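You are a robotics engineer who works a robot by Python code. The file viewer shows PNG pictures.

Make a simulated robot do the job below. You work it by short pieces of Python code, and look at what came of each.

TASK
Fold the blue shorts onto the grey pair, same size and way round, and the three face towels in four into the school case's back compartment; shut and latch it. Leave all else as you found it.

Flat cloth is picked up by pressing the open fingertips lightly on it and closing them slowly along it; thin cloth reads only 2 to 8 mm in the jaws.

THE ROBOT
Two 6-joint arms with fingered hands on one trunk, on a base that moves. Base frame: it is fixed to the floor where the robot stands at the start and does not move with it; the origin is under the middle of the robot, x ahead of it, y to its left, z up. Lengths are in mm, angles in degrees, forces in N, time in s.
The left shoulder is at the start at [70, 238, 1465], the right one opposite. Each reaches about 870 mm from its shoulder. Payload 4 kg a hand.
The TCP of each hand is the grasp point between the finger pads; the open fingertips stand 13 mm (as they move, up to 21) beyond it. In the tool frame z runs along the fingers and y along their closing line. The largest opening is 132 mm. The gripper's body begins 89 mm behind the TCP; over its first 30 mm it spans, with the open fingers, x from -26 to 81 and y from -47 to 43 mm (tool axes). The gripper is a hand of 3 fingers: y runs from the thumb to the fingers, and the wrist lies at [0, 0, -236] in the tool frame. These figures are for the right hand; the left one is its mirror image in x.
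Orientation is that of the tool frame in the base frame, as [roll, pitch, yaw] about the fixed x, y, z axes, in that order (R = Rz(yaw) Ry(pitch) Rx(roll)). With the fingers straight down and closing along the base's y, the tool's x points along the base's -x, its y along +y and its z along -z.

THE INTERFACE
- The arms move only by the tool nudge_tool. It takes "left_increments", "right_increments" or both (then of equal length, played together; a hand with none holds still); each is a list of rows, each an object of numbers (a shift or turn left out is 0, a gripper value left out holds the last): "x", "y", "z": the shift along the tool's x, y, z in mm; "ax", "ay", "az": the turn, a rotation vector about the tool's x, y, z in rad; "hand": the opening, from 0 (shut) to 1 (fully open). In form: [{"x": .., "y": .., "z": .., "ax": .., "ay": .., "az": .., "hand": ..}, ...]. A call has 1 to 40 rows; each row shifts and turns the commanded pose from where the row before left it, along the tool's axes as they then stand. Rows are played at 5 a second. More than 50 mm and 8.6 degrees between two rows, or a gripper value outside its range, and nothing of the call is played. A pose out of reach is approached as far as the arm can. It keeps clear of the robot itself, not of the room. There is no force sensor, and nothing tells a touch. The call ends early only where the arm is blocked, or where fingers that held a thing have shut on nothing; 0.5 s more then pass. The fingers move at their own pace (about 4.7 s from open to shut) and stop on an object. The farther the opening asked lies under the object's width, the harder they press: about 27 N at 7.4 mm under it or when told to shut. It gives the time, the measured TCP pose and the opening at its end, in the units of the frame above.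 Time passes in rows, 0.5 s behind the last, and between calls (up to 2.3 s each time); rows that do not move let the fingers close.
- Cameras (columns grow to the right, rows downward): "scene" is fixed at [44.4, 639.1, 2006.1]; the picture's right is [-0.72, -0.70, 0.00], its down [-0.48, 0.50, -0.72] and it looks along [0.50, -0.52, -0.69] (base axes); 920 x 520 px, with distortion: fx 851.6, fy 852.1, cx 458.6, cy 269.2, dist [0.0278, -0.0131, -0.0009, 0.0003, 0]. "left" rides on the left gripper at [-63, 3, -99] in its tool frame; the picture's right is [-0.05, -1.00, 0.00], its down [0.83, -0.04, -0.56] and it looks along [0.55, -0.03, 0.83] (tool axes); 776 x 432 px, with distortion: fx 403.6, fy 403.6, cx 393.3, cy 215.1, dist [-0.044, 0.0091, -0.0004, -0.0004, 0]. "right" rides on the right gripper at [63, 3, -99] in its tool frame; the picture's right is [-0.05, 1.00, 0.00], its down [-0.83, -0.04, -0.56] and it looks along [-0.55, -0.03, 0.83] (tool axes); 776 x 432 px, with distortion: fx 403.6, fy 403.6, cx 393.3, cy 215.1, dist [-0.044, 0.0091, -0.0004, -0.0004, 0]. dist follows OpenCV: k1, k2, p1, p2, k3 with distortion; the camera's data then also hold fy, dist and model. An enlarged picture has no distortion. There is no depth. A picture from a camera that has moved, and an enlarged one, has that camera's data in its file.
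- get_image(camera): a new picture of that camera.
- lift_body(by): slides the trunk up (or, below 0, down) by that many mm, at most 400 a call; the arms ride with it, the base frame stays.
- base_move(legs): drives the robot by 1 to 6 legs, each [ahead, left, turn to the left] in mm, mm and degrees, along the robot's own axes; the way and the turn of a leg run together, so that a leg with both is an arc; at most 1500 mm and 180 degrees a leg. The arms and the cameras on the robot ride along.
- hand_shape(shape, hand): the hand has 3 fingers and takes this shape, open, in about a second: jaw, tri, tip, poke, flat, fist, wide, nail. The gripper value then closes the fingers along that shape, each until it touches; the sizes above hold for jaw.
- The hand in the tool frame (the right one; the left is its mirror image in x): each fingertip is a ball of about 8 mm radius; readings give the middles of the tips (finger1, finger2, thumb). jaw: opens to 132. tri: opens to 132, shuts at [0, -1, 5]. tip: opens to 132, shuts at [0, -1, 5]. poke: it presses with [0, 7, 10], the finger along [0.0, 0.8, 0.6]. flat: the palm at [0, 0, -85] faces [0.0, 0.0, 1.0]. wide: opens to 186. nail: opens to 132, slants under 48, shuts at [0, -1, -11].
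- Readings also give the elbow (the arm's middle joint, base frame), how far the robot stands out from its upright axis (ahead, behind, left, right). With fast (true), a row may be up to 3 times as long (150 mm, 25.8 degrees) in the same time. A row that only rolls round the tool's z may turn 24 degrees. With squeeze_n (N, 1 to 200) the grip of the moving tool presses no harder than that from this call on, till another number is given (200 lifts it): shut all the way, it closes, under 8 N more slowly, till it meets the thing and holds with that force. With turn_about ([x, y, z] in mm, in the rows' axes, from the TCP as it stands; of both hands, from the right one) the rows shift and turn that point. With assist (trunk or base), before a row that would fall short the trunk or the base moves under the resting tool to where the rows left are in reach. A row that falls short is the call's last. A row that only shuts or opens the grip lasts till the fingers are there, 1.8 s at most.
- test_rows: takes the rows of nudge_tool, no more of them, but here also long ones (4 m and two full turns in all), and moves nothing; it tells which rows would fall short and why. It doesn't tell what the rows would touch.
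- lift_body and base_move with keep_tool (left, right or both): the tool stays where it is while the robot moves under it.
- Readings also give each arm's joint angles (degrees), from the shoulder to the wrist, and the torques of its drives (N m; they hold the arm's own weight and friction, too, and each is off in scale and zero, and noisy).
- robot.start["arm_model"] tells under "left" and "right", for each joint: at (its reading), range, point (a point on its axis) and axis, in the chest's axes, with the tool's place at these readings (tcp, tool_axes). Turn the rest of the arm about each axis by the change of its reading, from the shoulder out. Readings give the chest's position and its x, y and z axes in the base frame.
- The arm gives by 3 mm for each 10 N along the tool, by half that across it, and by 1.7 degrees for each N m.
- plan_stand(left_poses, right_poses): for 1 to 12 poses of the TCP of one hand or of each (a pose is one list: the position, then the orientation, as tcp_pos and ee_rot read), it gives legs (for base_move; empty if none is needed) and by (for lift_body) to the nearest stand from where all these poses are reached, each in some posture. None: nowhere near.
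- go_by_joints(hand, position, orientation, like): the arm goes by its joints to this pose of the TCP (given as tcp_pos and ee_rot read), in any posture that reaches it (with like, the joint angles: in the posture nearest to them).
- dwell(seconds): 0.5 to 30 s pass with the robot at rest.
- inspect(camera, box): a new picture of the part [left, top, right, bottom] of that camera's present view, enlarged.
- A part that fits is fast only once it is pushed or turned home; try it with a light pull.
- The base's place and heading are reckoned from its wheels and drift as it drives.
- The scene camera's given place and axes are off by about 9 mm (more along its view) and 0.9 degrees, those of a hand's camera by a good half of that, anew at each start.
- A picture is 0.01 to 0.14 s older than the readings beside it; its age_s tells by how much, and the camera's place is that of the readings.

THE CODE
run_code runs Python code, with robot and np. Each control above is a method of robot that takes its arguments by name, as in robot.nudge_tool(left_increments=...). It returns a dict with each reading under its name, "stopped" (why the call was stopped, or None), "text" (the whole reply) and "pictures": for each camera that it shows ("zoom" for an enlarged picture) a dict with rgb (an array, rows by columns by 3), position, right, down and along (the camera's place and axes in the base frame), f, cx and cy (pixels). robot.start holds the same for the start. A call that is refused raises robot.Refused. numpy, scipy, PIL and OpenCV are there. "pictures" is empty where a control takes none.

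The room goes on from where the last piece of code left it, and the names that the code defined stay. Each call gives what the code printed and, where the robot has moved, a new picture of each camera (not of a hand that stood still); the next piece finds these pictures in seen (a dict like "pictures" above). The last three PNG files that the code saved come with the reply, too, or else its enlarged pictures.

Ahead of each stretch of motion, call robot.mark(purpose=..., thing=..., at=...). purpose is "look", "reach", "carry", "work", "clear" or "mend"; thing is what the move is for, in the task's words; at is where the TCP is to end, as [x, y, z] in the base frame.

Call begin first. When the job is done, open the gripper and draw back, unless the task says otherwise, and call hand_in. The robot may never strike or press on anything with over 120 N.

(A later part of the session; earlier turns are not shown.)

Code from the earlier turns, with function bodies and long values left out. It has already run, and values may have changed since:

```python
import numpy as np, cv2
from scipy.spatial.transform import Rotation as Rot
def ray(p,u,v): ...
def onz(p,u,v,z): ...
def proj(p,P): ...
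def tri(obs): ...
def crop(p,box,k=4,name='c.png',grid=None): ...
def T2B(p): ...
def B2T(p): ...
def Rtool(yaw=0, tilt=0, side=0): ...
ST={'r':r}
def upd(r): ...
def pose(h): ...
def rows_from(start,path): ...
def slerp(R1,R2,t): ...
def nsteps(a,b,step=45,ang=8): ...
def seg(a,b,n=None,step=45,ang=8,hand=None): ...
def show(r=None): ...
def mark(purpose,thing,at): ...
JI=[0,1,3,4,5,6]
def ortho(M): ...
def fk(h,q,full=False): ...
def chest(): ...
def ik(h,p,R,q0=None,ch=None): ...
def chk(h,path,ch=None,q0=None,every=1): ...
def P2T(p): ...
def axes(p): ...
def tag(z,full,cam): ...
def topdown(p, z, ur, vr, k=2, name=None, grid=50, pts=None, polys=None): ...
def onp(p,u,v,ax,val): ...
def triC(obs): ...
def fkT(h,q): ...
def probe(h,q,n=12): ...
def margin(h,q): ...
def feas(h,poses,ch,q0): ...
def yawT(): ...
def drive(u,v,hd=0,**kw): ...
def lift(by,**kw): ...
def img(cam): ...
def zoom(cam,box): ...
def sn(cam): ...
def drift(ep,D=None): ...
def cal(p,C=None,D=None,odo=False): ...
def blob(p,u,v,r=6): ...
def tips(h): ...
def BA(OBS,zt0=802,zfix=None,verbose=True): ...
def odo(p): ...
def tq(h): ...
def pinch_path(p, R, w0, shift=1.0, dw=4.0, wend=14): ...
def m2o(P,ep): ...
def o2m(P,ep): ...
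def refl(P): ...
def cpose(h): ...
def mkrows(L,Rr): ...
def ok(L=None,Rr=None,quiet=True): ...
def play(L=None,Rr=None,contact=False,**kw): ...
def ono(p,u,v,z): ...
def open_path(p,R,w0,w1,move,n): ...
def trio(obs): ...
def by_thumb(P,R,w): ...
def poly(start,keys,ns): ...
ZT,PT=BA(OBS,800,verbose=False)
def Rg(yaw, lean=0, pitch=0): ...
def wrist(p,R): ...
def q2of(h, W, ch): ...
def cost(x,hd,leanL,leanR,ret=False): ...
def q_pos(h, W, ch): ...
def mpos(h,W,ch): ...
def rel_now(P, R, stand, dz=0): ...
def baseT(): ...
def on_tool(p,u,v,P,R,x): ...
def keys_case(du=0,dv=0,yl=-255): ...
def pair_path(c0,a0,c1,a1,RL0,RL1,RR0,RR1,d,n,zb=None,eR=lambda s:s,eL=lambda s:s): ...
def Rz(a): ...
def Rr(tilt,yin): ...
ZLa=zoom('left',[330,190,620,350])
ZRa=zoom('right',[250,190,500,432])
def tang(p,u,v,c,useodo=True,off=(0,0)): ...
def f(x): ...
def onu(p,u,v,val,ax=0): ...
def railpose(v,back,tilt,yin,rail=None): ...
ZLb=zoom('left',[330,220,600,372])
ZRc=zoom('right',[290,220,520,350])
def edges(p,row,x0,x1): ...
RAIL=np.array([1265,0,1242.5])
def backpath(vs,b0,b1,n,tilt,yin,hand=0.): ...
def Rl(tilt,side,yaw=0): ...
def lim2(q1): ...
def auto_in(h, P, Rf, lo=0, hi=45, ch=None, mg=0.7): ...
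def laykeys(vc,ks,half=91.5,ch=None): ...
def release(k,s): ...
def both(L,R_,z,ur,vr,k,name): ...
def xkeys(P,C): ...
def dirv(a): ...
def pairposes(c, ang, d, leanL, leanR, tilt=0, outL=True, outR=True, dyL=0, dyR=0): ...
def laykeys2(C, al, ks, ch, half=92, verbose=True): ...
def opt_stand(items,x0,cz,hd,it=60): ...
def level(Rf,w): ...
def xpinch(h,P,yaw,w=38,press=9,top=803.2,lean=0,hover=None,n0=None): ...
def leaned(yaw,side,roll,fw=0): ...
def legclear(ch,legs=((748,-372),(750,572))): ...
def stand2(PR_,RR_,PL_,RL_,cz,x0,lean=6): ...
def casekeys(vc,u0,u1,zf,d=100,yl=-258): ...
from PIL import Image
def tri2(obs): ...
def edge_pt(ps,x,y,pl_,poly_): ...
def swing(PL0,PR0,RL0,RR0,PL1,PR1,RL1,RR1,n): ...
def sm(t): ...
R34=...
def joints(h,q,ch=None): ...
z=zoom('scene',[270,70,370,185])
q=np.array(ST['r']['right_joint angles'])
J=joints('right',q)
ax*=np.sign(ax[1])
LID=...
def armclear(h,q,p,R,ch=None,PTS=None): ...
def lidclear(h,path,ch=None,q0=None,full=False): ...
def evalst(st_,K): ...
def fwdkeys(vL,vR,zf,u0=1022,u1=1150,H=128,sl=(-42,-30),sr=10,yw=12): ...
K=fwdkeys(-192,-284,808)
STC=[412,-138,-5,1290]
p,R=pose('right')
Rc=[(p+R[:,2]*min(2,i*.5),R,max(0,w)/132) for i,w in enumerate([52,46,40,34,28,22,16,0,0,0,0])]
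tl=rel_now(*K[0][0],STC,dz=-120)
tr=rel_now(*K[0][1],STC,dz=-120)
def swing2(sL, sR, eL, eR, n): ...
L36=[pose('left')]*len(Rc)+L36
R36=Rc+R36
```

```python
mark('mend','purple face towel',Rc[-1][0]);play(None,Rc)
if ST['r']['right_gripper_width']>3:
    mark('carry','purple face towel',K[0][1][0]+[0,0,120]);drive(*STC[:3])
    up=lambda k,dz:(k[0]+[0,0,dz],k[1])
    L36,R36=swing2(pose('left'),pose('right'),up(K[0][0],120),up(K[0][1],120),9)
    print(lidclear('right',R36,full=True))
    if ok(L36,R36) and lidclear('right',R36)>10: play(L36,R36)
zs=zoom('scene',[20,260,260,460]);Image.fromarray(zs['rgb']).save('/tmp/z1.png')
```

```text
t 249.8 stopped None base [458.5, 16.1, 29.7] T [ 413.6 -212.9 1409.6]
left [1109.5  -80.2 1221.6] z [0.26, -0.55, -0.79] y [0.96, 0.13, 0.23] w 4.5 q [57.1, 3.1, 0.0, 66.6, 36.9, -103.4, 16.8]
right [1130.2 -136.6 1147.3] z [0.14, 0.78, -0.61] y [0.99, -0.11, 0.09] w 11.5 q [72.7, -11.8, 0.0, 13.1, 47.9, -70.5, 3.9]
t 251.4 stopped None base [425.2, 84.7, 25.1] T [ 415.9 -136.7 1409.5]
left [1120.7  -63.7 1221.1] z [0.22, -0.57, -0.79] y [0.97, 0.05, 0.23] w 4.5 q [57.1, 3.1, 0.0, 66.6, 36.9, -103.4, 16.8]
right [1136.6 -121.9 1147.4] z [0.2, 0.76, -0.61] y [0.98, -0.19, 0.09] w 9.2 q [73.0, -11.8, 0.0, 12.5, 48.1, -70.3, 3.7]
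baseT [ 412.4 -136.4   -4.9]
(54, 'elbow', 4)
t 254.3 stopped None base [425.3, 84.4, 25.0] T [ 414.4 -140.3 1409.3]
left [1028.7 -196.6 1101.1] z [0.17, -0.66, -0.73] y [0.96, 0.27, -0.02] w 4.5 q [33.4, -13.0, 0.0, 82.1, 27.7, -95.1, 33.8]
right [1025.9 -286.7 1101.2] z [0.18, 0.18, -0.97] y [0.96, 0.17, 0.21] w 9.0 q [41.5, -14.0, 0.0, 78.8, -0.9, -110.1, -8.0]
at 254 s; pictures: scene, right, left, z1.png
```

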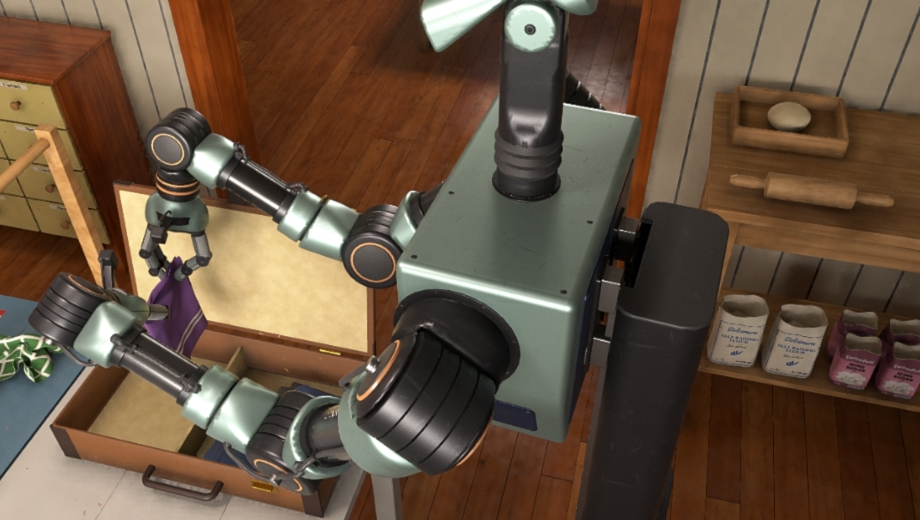

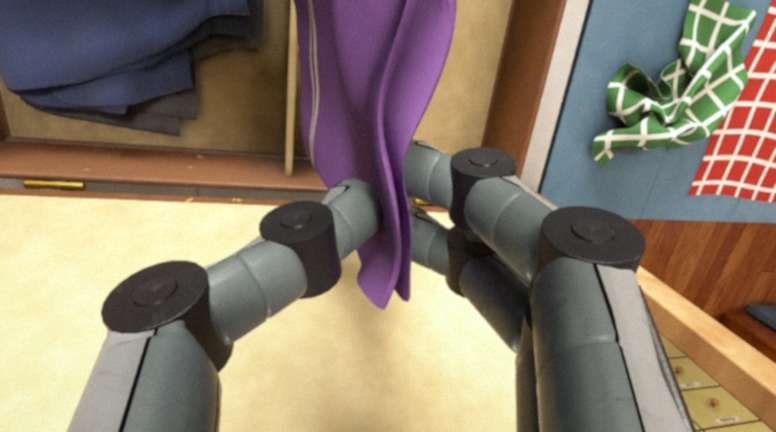

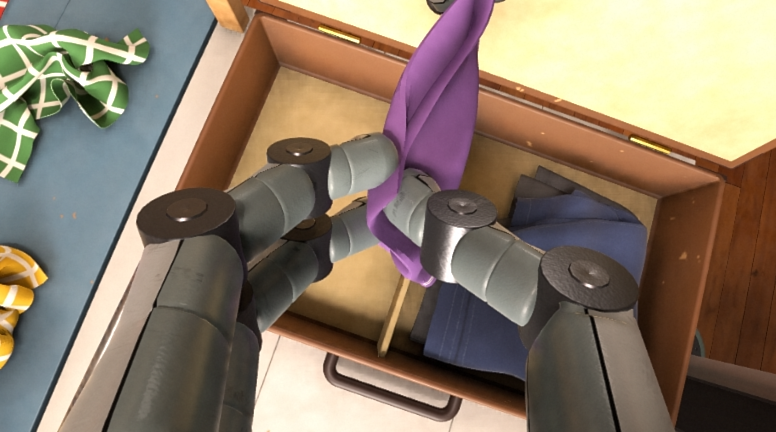

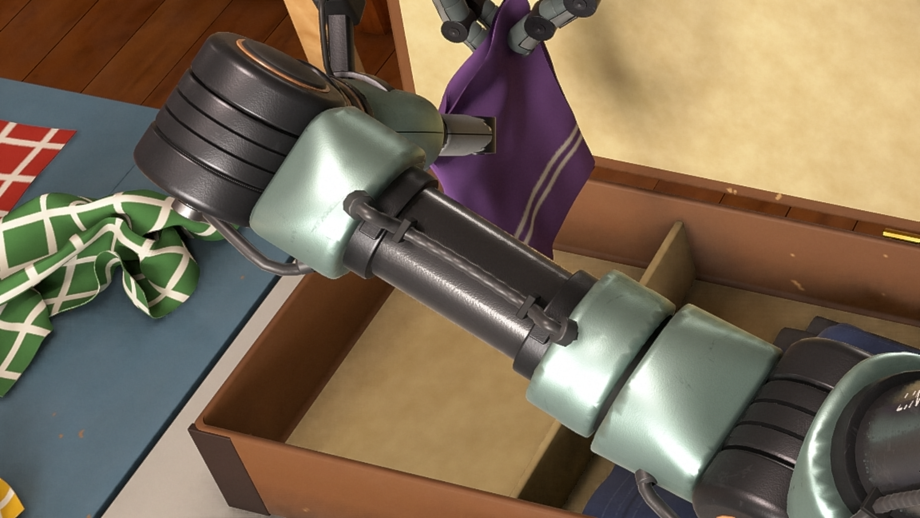

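```python
pl=sn('left');pr=sn('right')
print(tri2([(zs,594,160),(pr,314,162)]),tri2([(zs,578,127),(pr,316,112)]))
for y in (0,40): print(edge_pt(pr,311+y*.1,y,zs,[(578,127),(545,175),(520,235)]))
topdown(odo(pl),887,(730,1240),(-400,-60),k=1.6,name='/tmp/z2.png')
topdown(odo(pr),887,(730,1240),(-400,-60),k=1.6,name='/tmp/z3.png')
```

```text
(array([1013.4, -312.4,  970.8]), [1.1, 1.1]) (array([1003.9, -279. , 1031.2]), [8.6, 8.6])
(array([1006.6, -228.8, 1009.9]), [0.2, 0.2])
(array([1009. , -244.8, 1011.2]), [0.1, 0.1])
at 254 s; pictures: z2.png, z3.png
```

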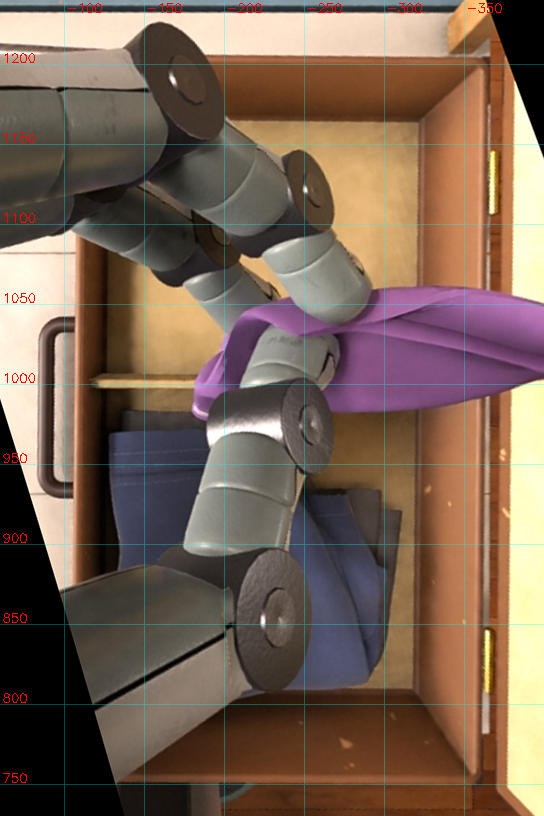

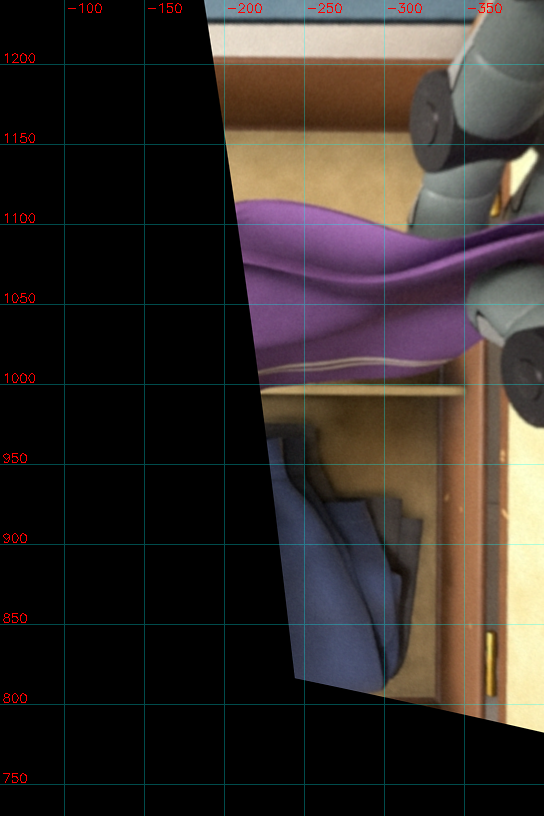

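```python
for z_ in (1040,1000,970): print(ono(pl,428,287,z_),ono(pl,368,215,z_))
def laycase(zf,u1=1149,vL=-192,vR=-284,H=133):
    K=[]
    for u,z,t,sl in ((1036,zf+H+2,11,-41),(1066,zf+H-14,15,-39),(1112,zf+80,23,-34),(u1,zf+28,29,-30)):
        K.append(((np.array([u,vL,z]),Rtool(-78,t,sl)),(np.array([u,vR,z]),Rtool(-78,t,10))))
    return K
K=laycase(808);b=baseT()
for cz in (1289,1305): evalst([b[0],b[1]-3,b[2],cz],K)
```

```text
[1002.8 -176.4 1040. ] [1038.3 -198.3 1040. ]
[ 997.2 -177.4 1000. ] [1040.6 -204.1 1000. ]
[ 993.1 -178.1  970. ] [1042.4 -208.5  970. ]
[np.float64(410.88798960182015), np.float64(-142.97918568915634), np.float64(-4.957146531508883), 1289] 2.2 3.1 (17, 'elbow', 3) 64 [ 32.1 -11.7  77.1  27.3 -89.4  30.4] [ 45.9 -12.5  34.   15.3 -45.9  24. ] [  40.3  -14.    72.7   -1.4 -102.3   -8.4] [ 51.2 -10.9  29.5   1.4 -51.8  -8.2]
[np.float64(410.88798960182015), np.float64(-142.97918568915634), np.float64(-4.957146531508883), 1305] 2.1 3.0 (21, 'elbow', 3) 64 [ 31.4 -11.4  75.3  27.6 -87.2  29.1] [ 48.5 -12.2  26.4  17.5 -41.   21.8] [  39.3  -13.8   71.4   -1.3 -100.    -8.6] [ 54.7 -10.6  19.9   2.3 -45.6  -8.5]
at 254 s; pictures: none, as the robot has not moved
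```

```python
mark('carry','purple face towel',K[-1][1][0]);lift(-100)
k0=tuple((np.array([1052,k[0][1],984.]),k[1]) for k in K[0])
KK=[k0]+K;ns=[2,3,2,3,4]
L37=poly(pose('left'),[k[0] for k in KK],ns);R37=poly(pose('right'),[k[1] for k in KK],ns)
print(lidclear('right',R37,full=True))
if ok(L37,R37): play(L37,R37)
zs=zoom('scene',[20,290,260,480]);Image.fromarray(zs['rgb']).save('/tmp/z1.png')
```

```text
t 256.2 stopped None base [425.4, 84.4, 25.0] T [ 414.3 -140.1 1309.7]
left [1028.4 -196.7 1001.4] z [0.17, -0.66, -0.73] y [0.96, 0.27, -0.02] w 4.5 q [33.4, -13.0, 0.0, 82.1, 27.7, -95.1, 33.8]
right [1025.4 -286.9 1002.2] z [0.18, 0.17, -0.97] y [0.96, 0.17, 0.21] w 9.0 q [41.6, -14.0, 0.0, 78.8, -1.2, -110.3, -8.0]
(22, 'elbow', 12)
t 259.9 stopped None base [425.3, 84.4, 25.0] T [ 414.3 -140.2 1309.8]
left [1149.9 -193.5  836. ] z [0.48, -0.44, -0.76] y [0.86, 0.42, 0.3] w 4.5 q [49.0, -12.5, 0.0, 25.3, 17.5, -40.1, 21.7]
right [1150.8 -282.6  834.1] z [0.48, 0.15, -0.86] y [0.86, 0.12, 0.5] w 9.0 q [55.6, -10.4, 0.0, 17.7, 2.6, -44.2, -8.8]
at 260 s; pictures: scene, right, left, z1.png
```

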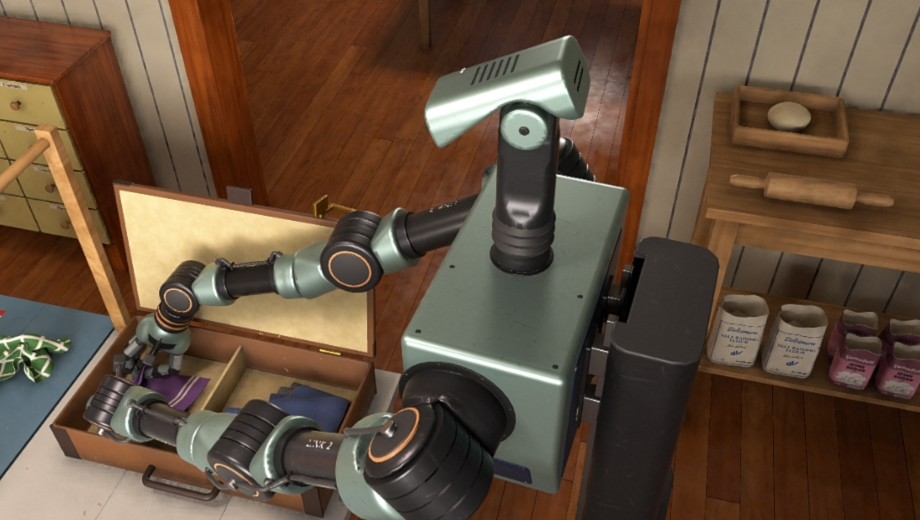

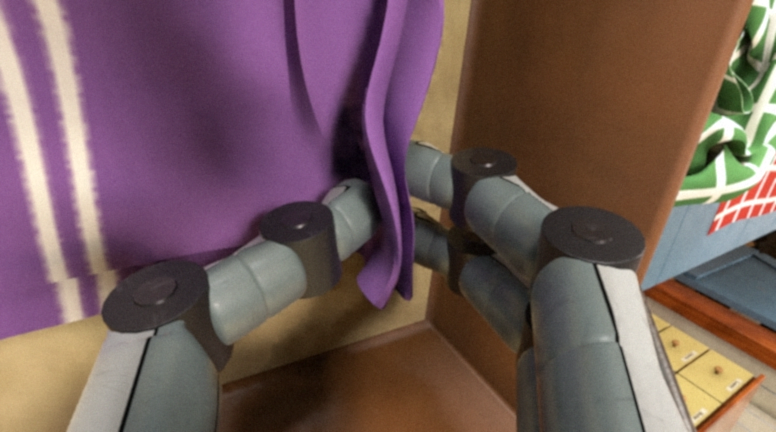

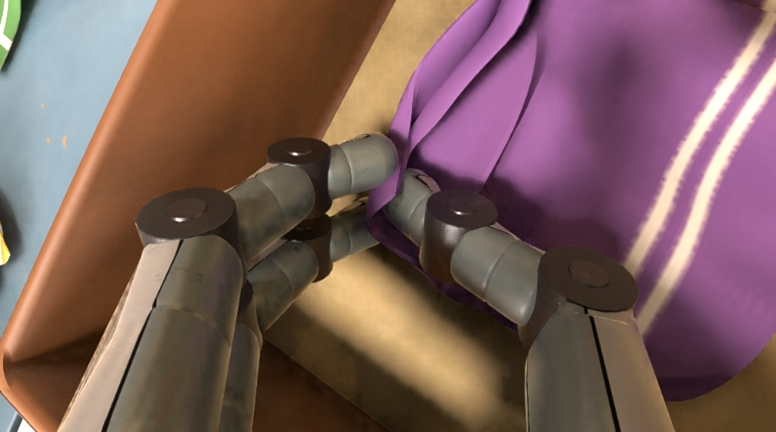

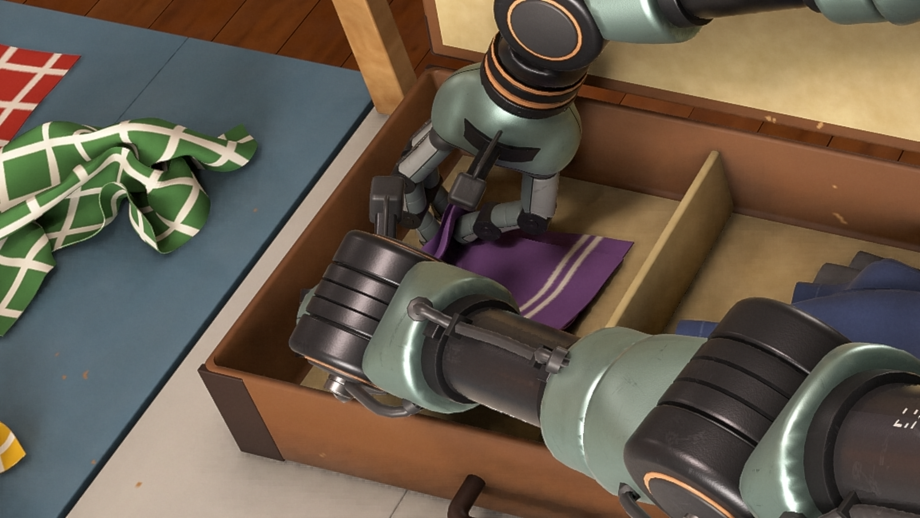

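```python
def caseout(h,s,top=960):
    p,R=pose(h)
    return poly((p,R),[(p+[-1,0,8],R,25/132),(p+[0,0,42],R,28/132),(np.array([p[0]-25,p[1]+s*14,top]),R,40/132)],[4,3,3])
L38=caseout('left',1.5);R38=caseout('right',0.3)
if ok(L38,R38):
    mark('clear','purple face towel',R38[-1][0]);play(L38,R38)
zs=zoom('scene',[20,290,260,480]);Image.fromarray(zs['rgb']).save('/tmp/z1.png')
```

```text
t 263.0 stopped None base [425.3, 84.4, 25.0] T [ 414.4 -140.1 1309.8]
left [1124.  -169.3  959.5] z [0.48, -0.43, -0.76] y [0.86, 0.42, 0.31] w 38.4 q [36.5, -14.4, 0.0, 69.8, 8.9, -72.0, 29.8]
right [1125.3 -279.6  961.3] z [0.48, 0.15, -0.86] y [0.86, 0.12, 0.5] w 39.5 q [42.6, -13.7, 0.0, 64.3, -2.3, -78.0, -7.8]
at 263 s; pictures: scene, right, left, z1.png
```

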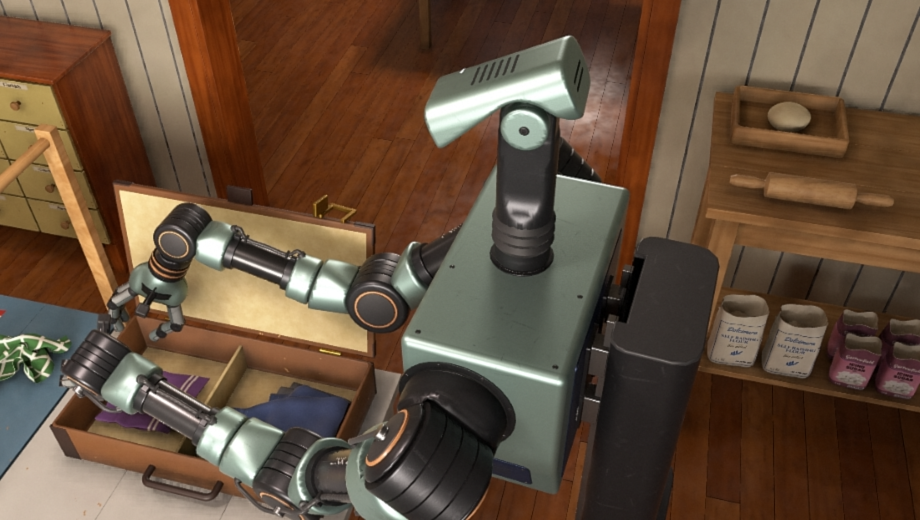

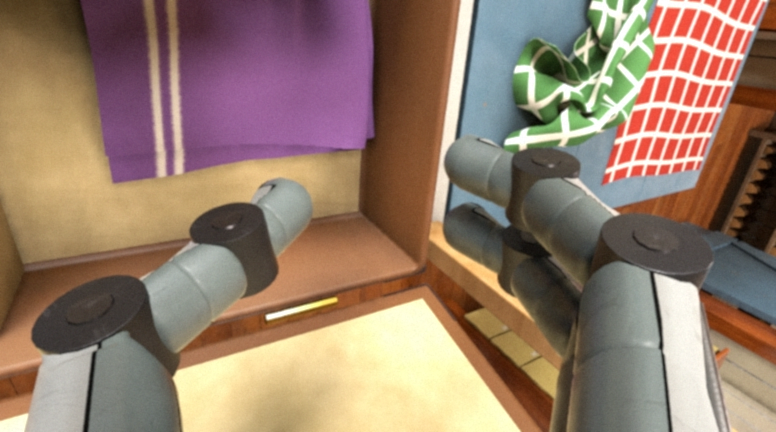

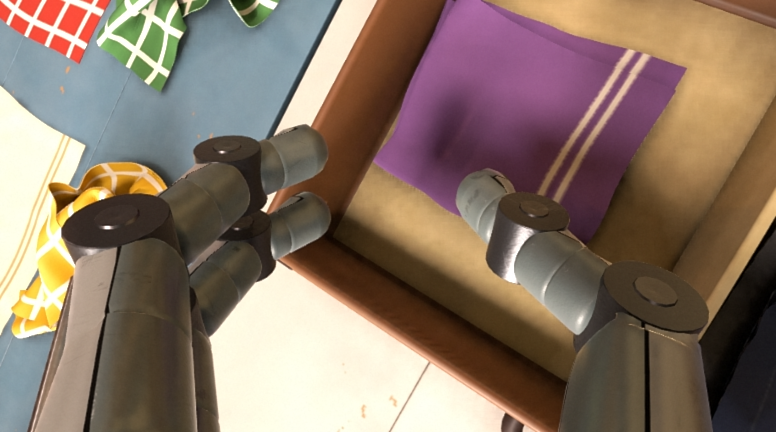

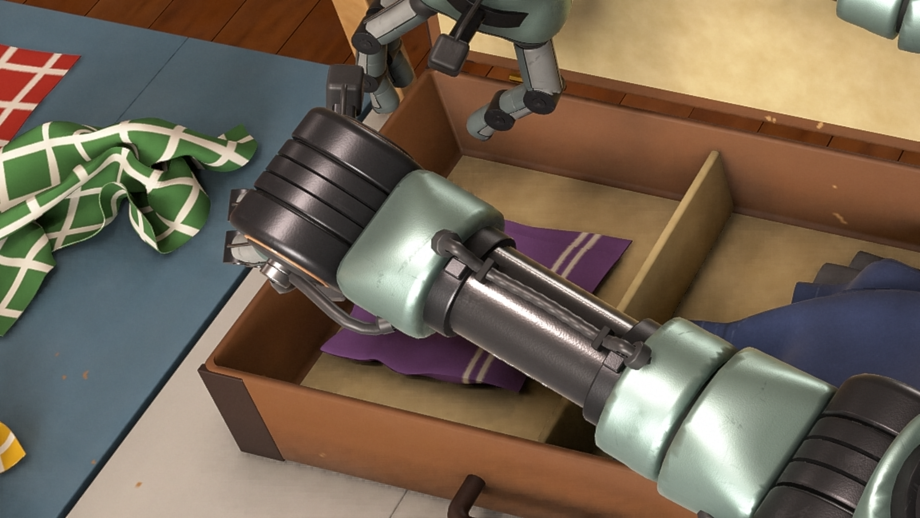

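```python
pl=sn('left');pr=sn('right')
topdown(odo(pl),818,(980,1230),(-380,-100),k=2.5,name='/tmp/z2.png')
topdown(odo(pr),818,(980,1230),(-380,-100),k=2.5,name='/tmp/z3.png')
print(tri2([(pl,686,68),(pr,114,182)]),tri2([(pl,372,163),(zs,320,352)]),tri2([(pl,455,2),(pr,374,137)]))
```

```text
(array([1047.1, -318.3,  802.2]), [0.1, 0.1]) (array([1193.1, -177.4,  816.4]), [0.5, 0.5]) (array([1192.1, -294.6,  828.6]), [2.5, 2.5])
at 263 s; pictures: z2.png, z3.png
```

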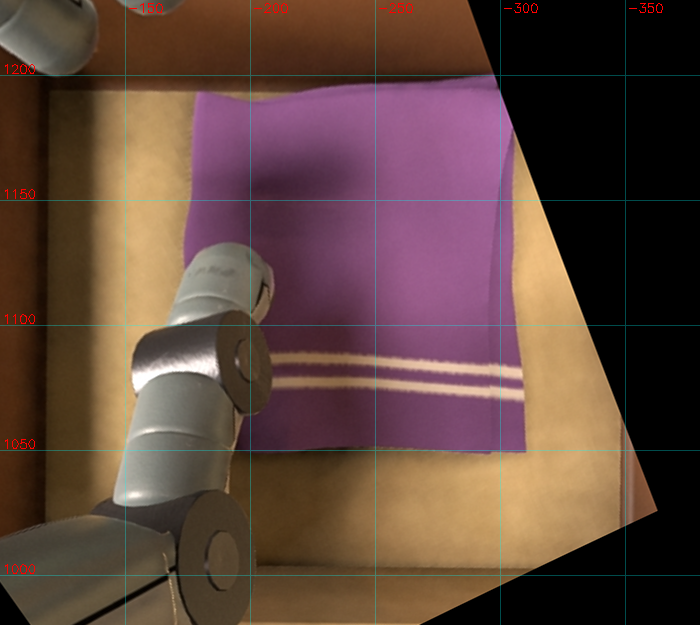

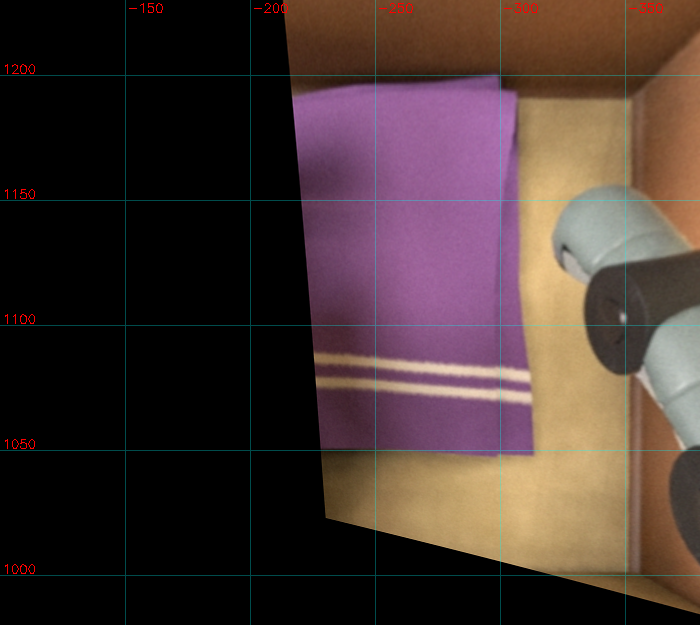

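```python
mark('reach','orange face towel',[1140,82,1294]);lift(1464-chest()[0][2]);drive(400,174,0)
```

```text
t 265.5 stopped None base [425.3, 84.4, 25.0] T [ 415.2 -140.3 1463.5]
left [1124.8 -169.4 1112.9] z [0.48, -0.43, -0.76] y [0.86, 0.42, 0.31] w 38.4 q [36.6, -14.4, 0.0, 69.7, 8.9, -71.9, 29.8]
right [1125.3 -279.5 1113.9] z [0.48, 0.15, -0.86] y [0.86, 0.12, 0.5] w 39.5 q [42.4, -13.7, 0.0, 64.4, -2.3, -77.9, -7.8]
t 268.1 stopped None base [260.3, 345.6, 30.3] T [ 400.9  171.4 1463.5]
left [1110.2  205.8 1113.9] z [0.52, -0.39, -0.76] y [0.82, 0.49, 0.31] w 38.4 q [36.5, -14.3, 0.0, 69.9, 8.9, -72.1, 29.8]
right [1121.2   95.7 1115.5] z [0.47, 0.19, -0.86] y [0.84, 0.2, 0.5] w 39.5 q [42.5, -13.7, 0.0, 64.5, -2.3, -78.0, -7.8]
baseT [397.4 171.4   0.2]
at 268 s; pictures: scene, right, left
```

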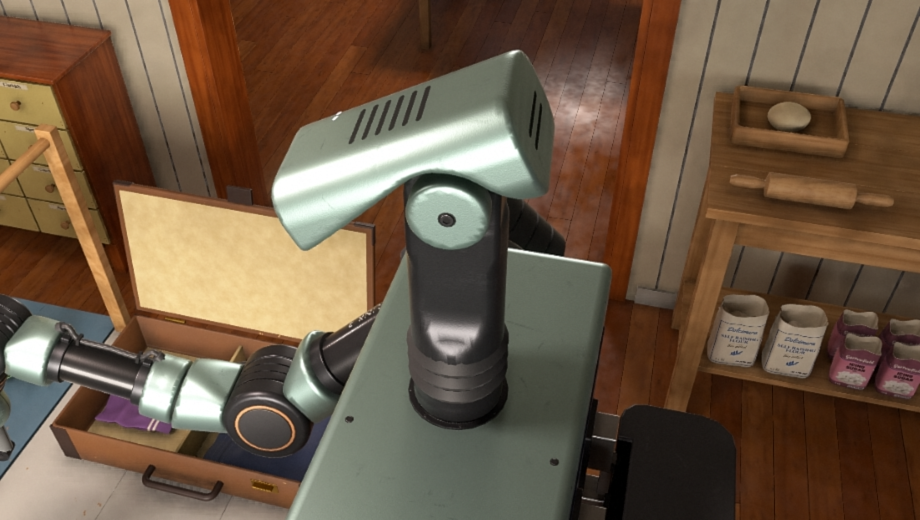

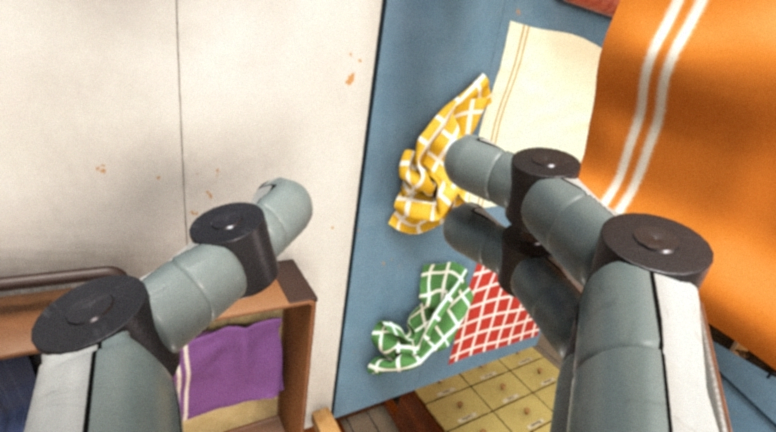

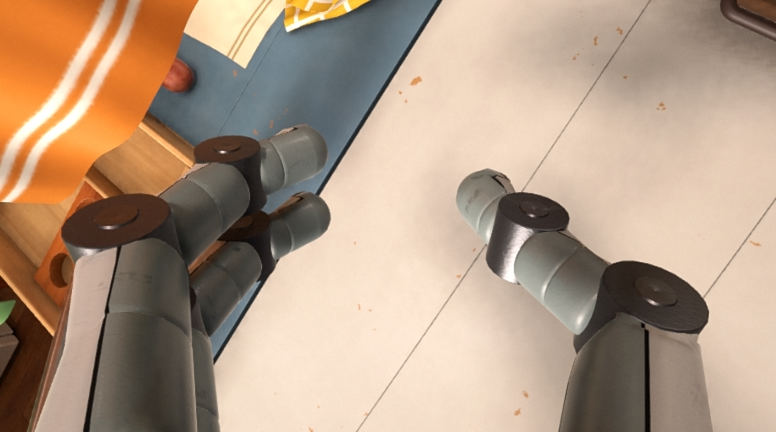

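```python
pl=sn('left');pr=sn('right')
print(PT)
print(ono(pl,415,81,799.7),ono(pr,350,79,799.7),tri2([(pl,415,81),(pr,350,79)]))
print(ono(pl,661,106,799.7),ono(pr,100,168,799.7))
for u_ in (1245,1253):
    print(u_,[onu(pl,x,y,u_) for x,y in((70,203),(100,160),(140,120),(195,8))],[onu(pr,x,y,u_) for x,y in((620,2),(600,60),(580,172))])
for n in ('ZLa','ZRa','ZRb','ZLb','ZRc'):
    p=globals()[n];print(n,p['position'],p['along'],p['rgb'].shape)
Image.fromarray(np.vstack([np.hstack([ZLa['rgb'],ZRa['rgb']]),np.hstack([ZLb['rgb'],ZRc['rgb']])])).save('/tmp/z1.png')
```

```text
{'A': array([899.4,  80.1, 799.8]), 'B': array([1120.7,  -16.1,  799.6]), 'C': array([1107. ,  -35.6,  799.8]), 'D': array([1077. ,    2.5,  799.6]), 'E': array([1033.2,   11.6,  799.8]), 'F': array([1116.3,  545.5,  799.7]), 'G': array([1075.6,  514.3,  799.7]), 'H': array([1172.6,  355.4,  799.7]), 'I': array([1261. ,  109.2,  799.7]), 'J': array([1260. ,  -66.1,  799.7]), 'cnl': array([ 752.6, -105.3,  799.7]), 'cflt': array([1206.8, -101.8,  886.5]), 'prot': array([ 779.1, -104.9,  884.5]), 'tc': array([ 721. , -416.4,  799.7]), 'gw': array([ 974.4, -254.5,  818.2]), 'gh': array([ 918.2, -323.9,  814.3]), 'gh2': array([ 900.5, -341.5,  813. ]), 'purp': array([1253.7, -233.7, 1092.7]), 'M': array([760.5, -25.1, 799.6]), 'N': array([808. , -34.1, 799.6]), 'O': array([777. ,  -0.5, 799.7]), 'P': array([818.3, 458.4, 799.7]), 'Q': array([749.3, 505.9, 799.7]), 'hn': array([744.5, 157.1, 804.2]), 'hni': array([936.3, 148.8, 809.1]), 'wn': array([853.3, 483. , 812.4]), 'wc': array([985. , 425.5, 799.9])}
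[1259.1  104.5  799.7] [1256.6  103.3  799.7] (array([1264.2,  101.8,  785.5]), [0.9, 0.9])
[1030.     8.1  799.7] [1027.1    7.8  799.7]
1245 [array([1245. ,  292.5, 1097.5]), array([1245. ,  268.6, 1094.4]), array([1245. ,  244.5, 1086.3]), array([1245. ,  186.8, 1089.8])] [array([1245. ,  174.2, 1089.3]), array([1245. ,  149.7, 1088.3]), array([1245. ,   98.2, 1096.4])]
1253 [array([1253. ,  297. , 1091.2]), array([1253. ,  271.9, 1088. ]), array([1253. ,  246.7, 1079.5]), array([1253. ,  186.3, 1083.2])] [array([1253. ,  175.8, 1084. ]), array([1253. ,  150.2, 1082.9]), array([1253. ,   96.4, 1091.4])]
ZLa [1033.7  -56.5 1338.9] [ 0.9  0.2 -0.4] (436, 776, 3)
ZRa [1033.1 -198.4 1338.6] [ 0.9 -0.2 -0.4] (436, 776, 3)
ZRb [1033.1 -198.4 1338.6] [ 0.9 -0.2 -0.4] (436, 776, 3)
ZLb [1136.5  -87.2 1302.4] [ 0.8  0.5 -0.4] (436, 776, 3)
ZRc [1136.9 -170.5 1302.8] [ 0.8 -0.5 -0.4] (436, 776, 3)
at 268 s; pictures: z1.png
```

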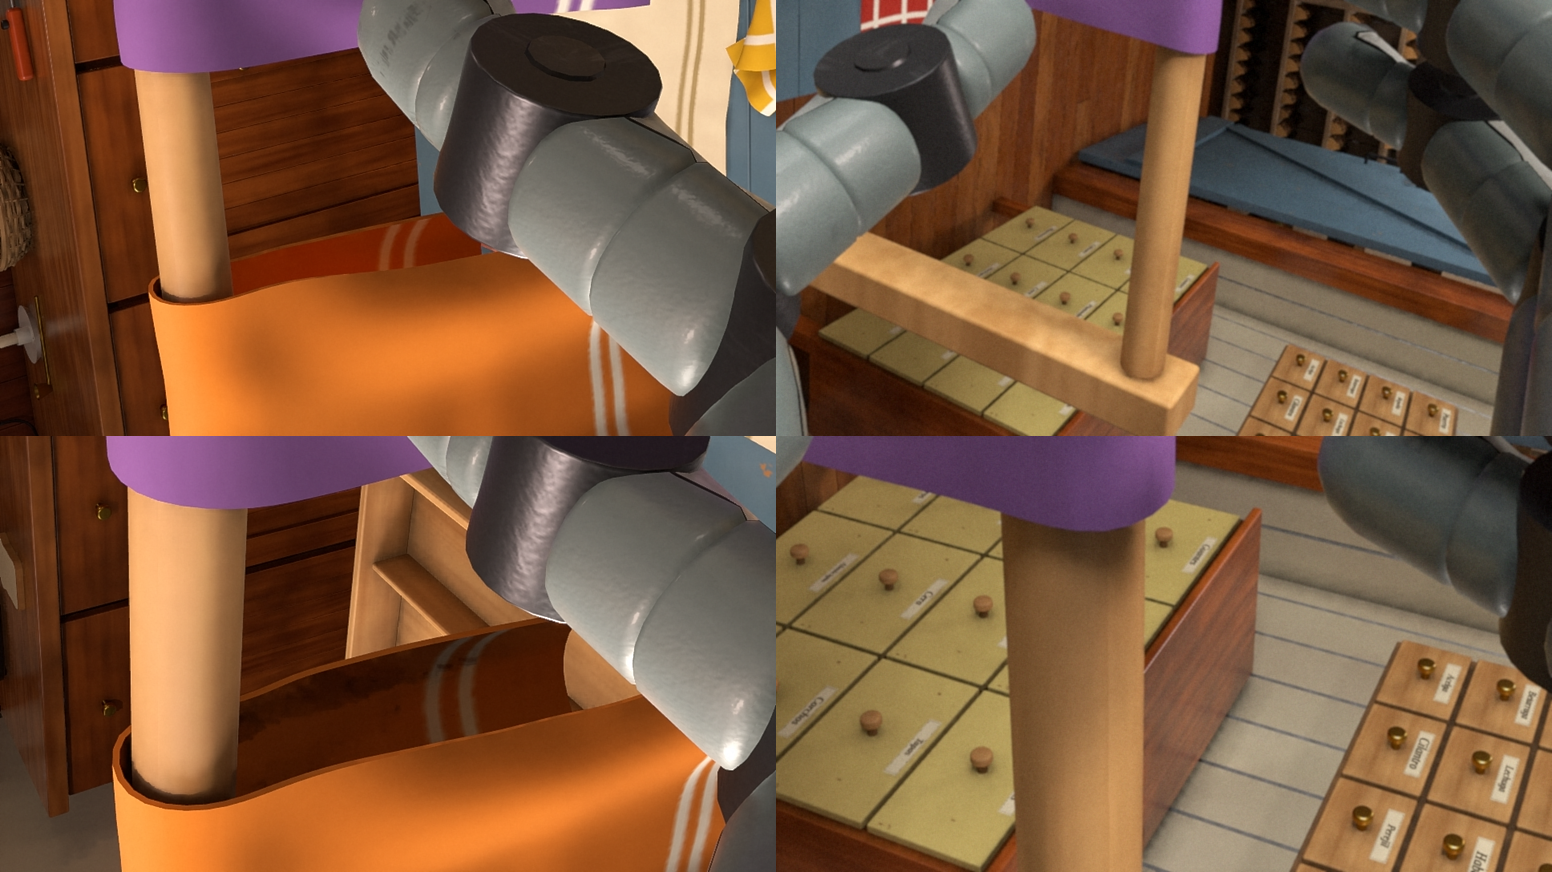

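```python
vc=172
HL=(np.array([1140,vc+92,1294.]),Rr(68,-22),46/132);HR=(np.array([1140,vc-92,1294.]),Rr(68,22),46/132)
L39=seg(pose('left'),HL[:2],9,hand=46/132);R39=seg(pose('right'),HR[:2],9,hand=46/132)
print(nsteps(pose('left'),HL[:2]),nsteps(pose('right'),HR[:2]))
if ok(L39,R39): play(L39,R39)
```

```text
8 5
t 270.5 stopped None base [260.3, 345.6, 30.3] T [ 400.8  169.3 1463.5]
left [1140.2  262.1 1294.2] z [0.86, -0.34, -0.37] y [0.35, -0.14, 0.93] w 44.2 q [33.2, -11.5, 0.0, 94.0, 11.7, -62.6, -20.6]
right [1140.    77.5 1293.8] z [0.86, 0.35, -0.37] y [0.35, 0.14, 0.93] w 45.6 q [33.1, -10.9, 0.0, 94.3, 12.4, -62.8, -20.3]
at 270 s; pictures: scene, right, left
```

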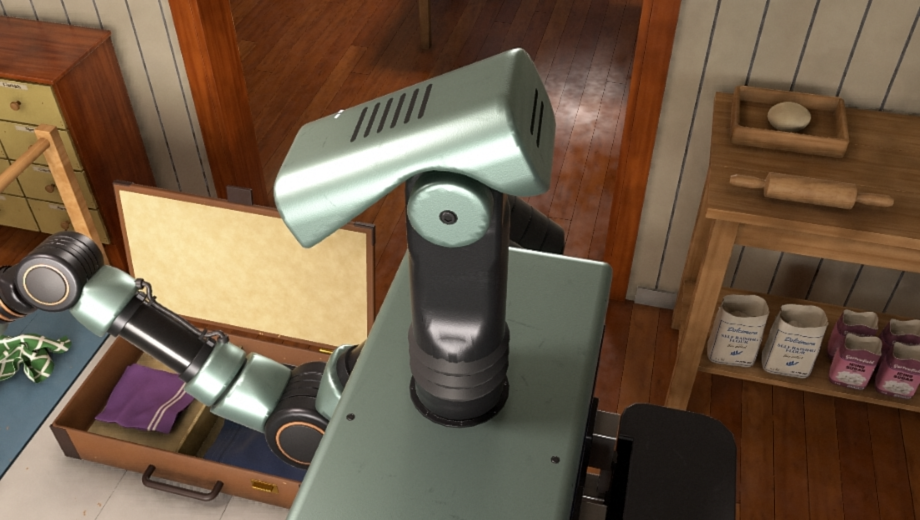

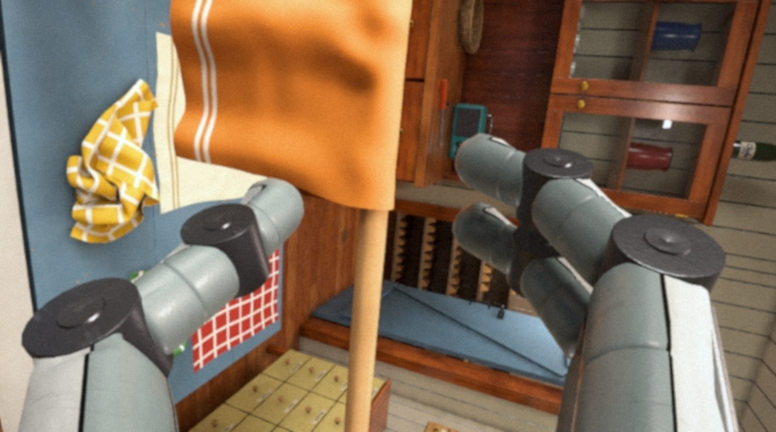

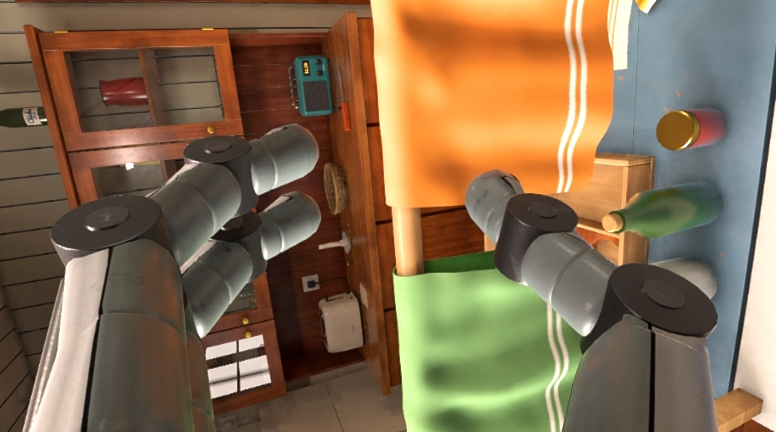

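```python
pl=sn('left');pr=sn('right')
print('L edge',onu(pl,404,206,1256),'rail',onu(pl,406,235,1265),onu(pl,393,235,1265),onu(pl,420,235,1265),'green edge',onu(pl,408,275,1256))
print('R edge',onu(pr,375,209,1256),'rail',onu(pr,371,240,1265),onu(pr,358,240,1265),onu(pr,384,240,1265))
print('orange hem',onu(pl,610,100,1253),'stripes',onu(pl,570,160,1253),'green stripes',onu(pl,556,350,1253),onu(pr,204,160,1253))
zl=zoom('left',[370,170,620,330]);Image.fromarray(zl['rgb']).save('/tmp/z2.png')
print(RAIL)
```

```text
L edge [1256.   292.8 1245.4] rail [1265.   314.5 1241.9] [1265.   312.8 1250.9] [1265.   316.3 1231.9] green edge [1256.   338.5 1246.1]
R edge [1256.    49.1 1244.6] rail [1265.    26.1 1239.8] [1265.    24.3 1230.5] [1265.    27.8 1248.8]
orange hem [1253.   238.3 1079. ] stripes [1253.   278.2 1116. ] green stripes [1253.   429.8 1124.3] [1253.    63.7 1110.4]
[1265.     0.  1242.5]
at 270 s; pictures: z2.png
```

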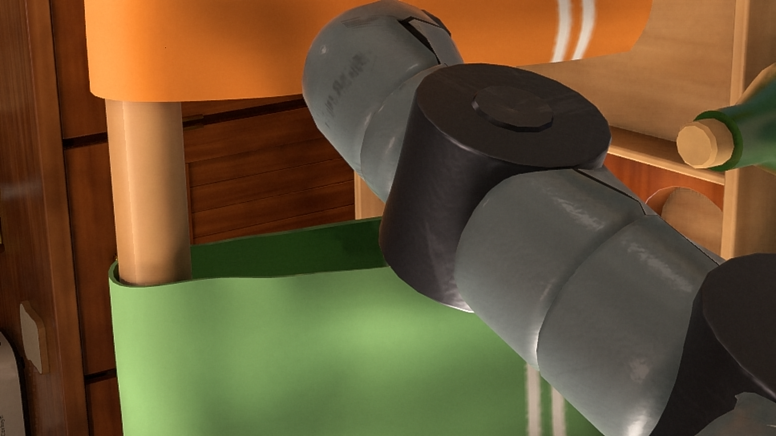

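```python
RAIL=np.array([1263.,0,1242.])
def railgrab(vc,tilt):
    vs=(vc+92,vc-92);P=[]
    for h,v,s in zip(('left','right'),vs,(-1,1)):
        a_=railpose(v,36,tilt,s*7);b_=railpose(v,-2,tilt,s*3)
        P.append(poly(pose(h),[a_+(44/132,),b_+(40/132,)],[4,4])+[b_+(0.,)]*2)
    return P
vc=171;L40,R40=railgrab(vc,78)
chk('left',L40[3::4]);
if ok(L40,R40):
    mark('reach','orange face towel',R40[-1][0]);play(L40,R40,contact=True,squeeze_n=8)
```

```text
0 [1227.8  263.  1249.5] [ 39.8 -14.1  65.   -9.1 -27.3  -2.1] err 0.0
1 [1265.   263.  1241.6] [ 49.3 -13.8  46.6 -27.8 -19.7  19. ] err 0.0
t 275.1 stopped None base [260.4, 345.6, 30.3] T [ 401.2  169.4 1463.6]
left [1265.1  261.8 1241.5] z [0.98, -0.06, -0.21] y [0.21, -0.01, 0.98] w 7.0 q [48.4, -14.0, 0.0, 48.6, -25.8, -20.5, 16.8]
right [1265.8   79.3 1241.7] z [0.98, 0.05, -0.21] y [0.21, 0.01, 0.98] w 9.8 q [48.4, -14.0, 0.0, 48.6, -26.9, -20.6, 17.9]
at 275 s; pictures: scene, right, left
```

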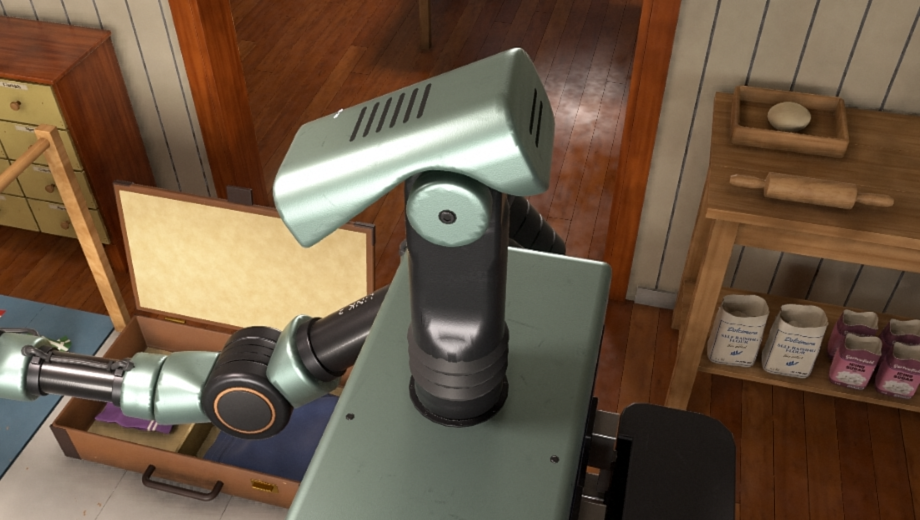

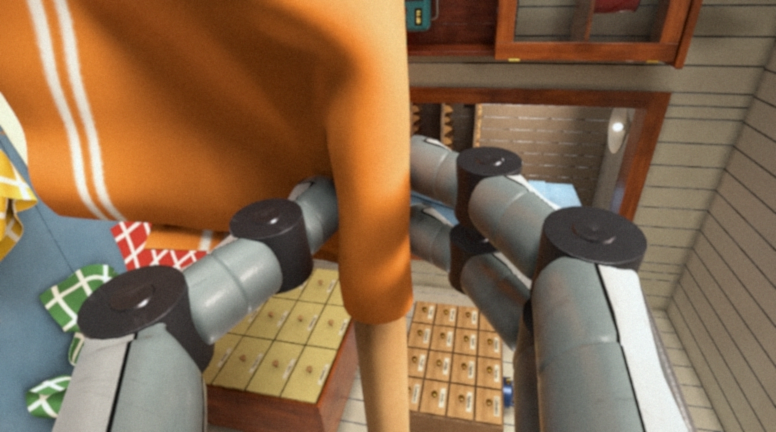

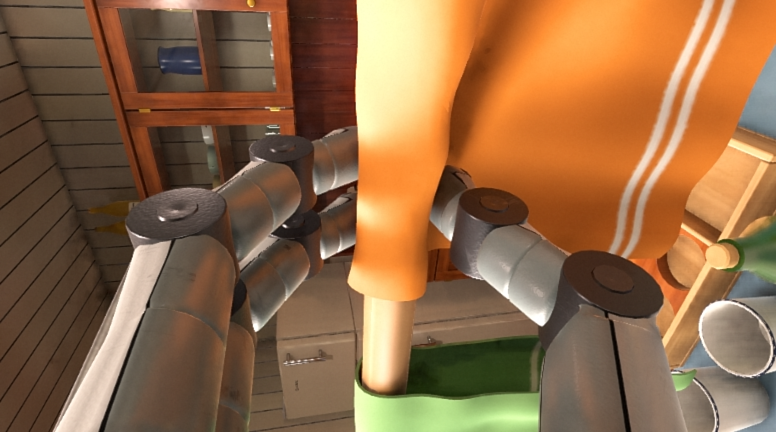

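```python
L41,R41=backpath((vc+92,vc-92),-2,13,7,78,3)
mark('carry','orange face towel',R41[-1][0]);play(L41,R41,contact=True,squeeze_n=4)
print(ST['r']['left_fingertips'],ST['r']['right_fingertips'])
```

```text
t 277.2 stopped None base [258.3, 344.7, 30.2] T [ 396.   169.7 1463.6]
left [1245.   262.1 1246.8] z [0.98, -0.06, -0.21] y [0.21, -0.01, 0.98] w 5.6 q [44.3, -14.9, 0.0, 56.3, -22.8, -23.9, 12.1]
right [1245.8   80.1 1246.8] z [0.98, 0.05, -0.21] y [0.21, 0.01, 0.98] w 7.3 q [44.3, -14.8, 0.0, 56.3, -23.6, -23.9, 13.0]
[[-12.6, 7.1, 4.5], [12.0, 9.4, 5.1], [0.4, -11.4, 2.7]] [[12.3, 6.4, 4.7], [-12.8, 8.2, 5.4], [-0.4, -12.7, 2.2]]
at 277 s; pictures: scene, right, left
```

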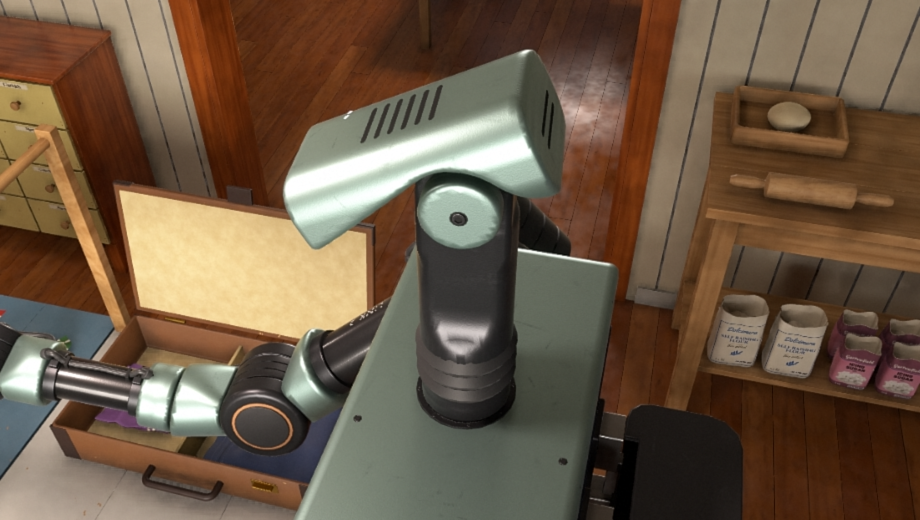

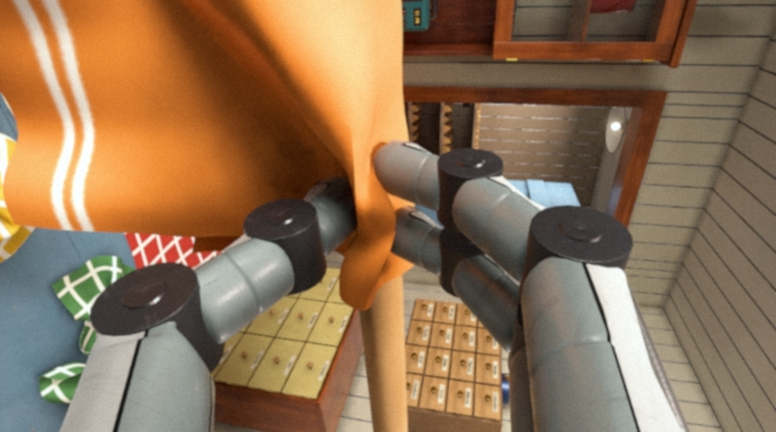

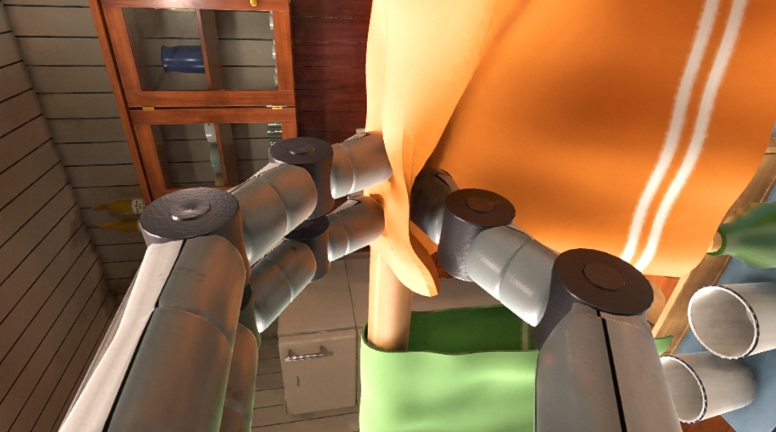

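```python
def pulllay(vc,du=0):
    b=baseT();ch=list(chest()[0])+[b[2]]
    ks=[(1150,1190,48,10),(1158,1080,46,10),(1160,945,50,10),(1150,916,50,10),(1085,908,42,10),(1040,868,40,10),(995,826,38,10)]
    lL,lR=laykeys(vc,[(u+du,z,t,lo) for u,z,t,lo in ks])
    return lL,lR
vc=171;du=round(baseT()[0]-430);lL,lR=pulllay(vc,du)
pk=lambda s:[(np.array([1180,vc-s*91.5,1283.]),Rr(66,s*16),0.),(np.array([1100,vc-s*91.5,1272.]),Rr(55,s*26),0.)]
L42=[cpose('left')+(0.,)]+poly(cpose('left'),pk(-1),[5,4]);R42=[cpose('right')+(0.,)]+poly(cpose('right'),pk(1),[5,4])
if ok(L42,R42):
    mark('carry','orange face towel',R42[-1][0]);play(L42,R42,squeeze_n=200)
```

```text
(1113, 1190, 48) 16.0 [ 31.9 -12.9  86.8] 0.0
(1121, 1080, 46) 14.0 [ 29.1 -11.8  72.1] 0.0
(1123, 945, 50) 10.0 [ 31.7 -10.5  41.1] 0.0
(1113, 916, 50) 10.0 [ 33.  -10.1  33.1] 0.0
(1048, 908, 42) 16.0 [19.3 -9.6 57.5] 0.0
(1003, 868, 40) 18.0 [13.6 -9.  58.7] 0.0
(958, 826, 38) 18.0 [ 9.  -9.1 57.5] 0.0
t 282.0 stopped None base [256.3, 346.1, 30.4] T [ 400.8  169.5 1463.5]
left [1100.2  262.6 1271.9] z [0.73, -0.36, -0.57] y [0.51, -0.25, 0.82] w 3.4 q [34.3, -11.3, 0.0, 97.7, 10.8, -80.9, -21.1]
right [1099.9   79.9 1271.5] z [0.74, 0.36, -0.57] y [0.51, 0.25, 0.82] w 5.0 q [33.9, -11.6, 0.0, 98.1, 10.1, -80.7, -20.8]
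at 282 s; pictures: scene, right, left
```

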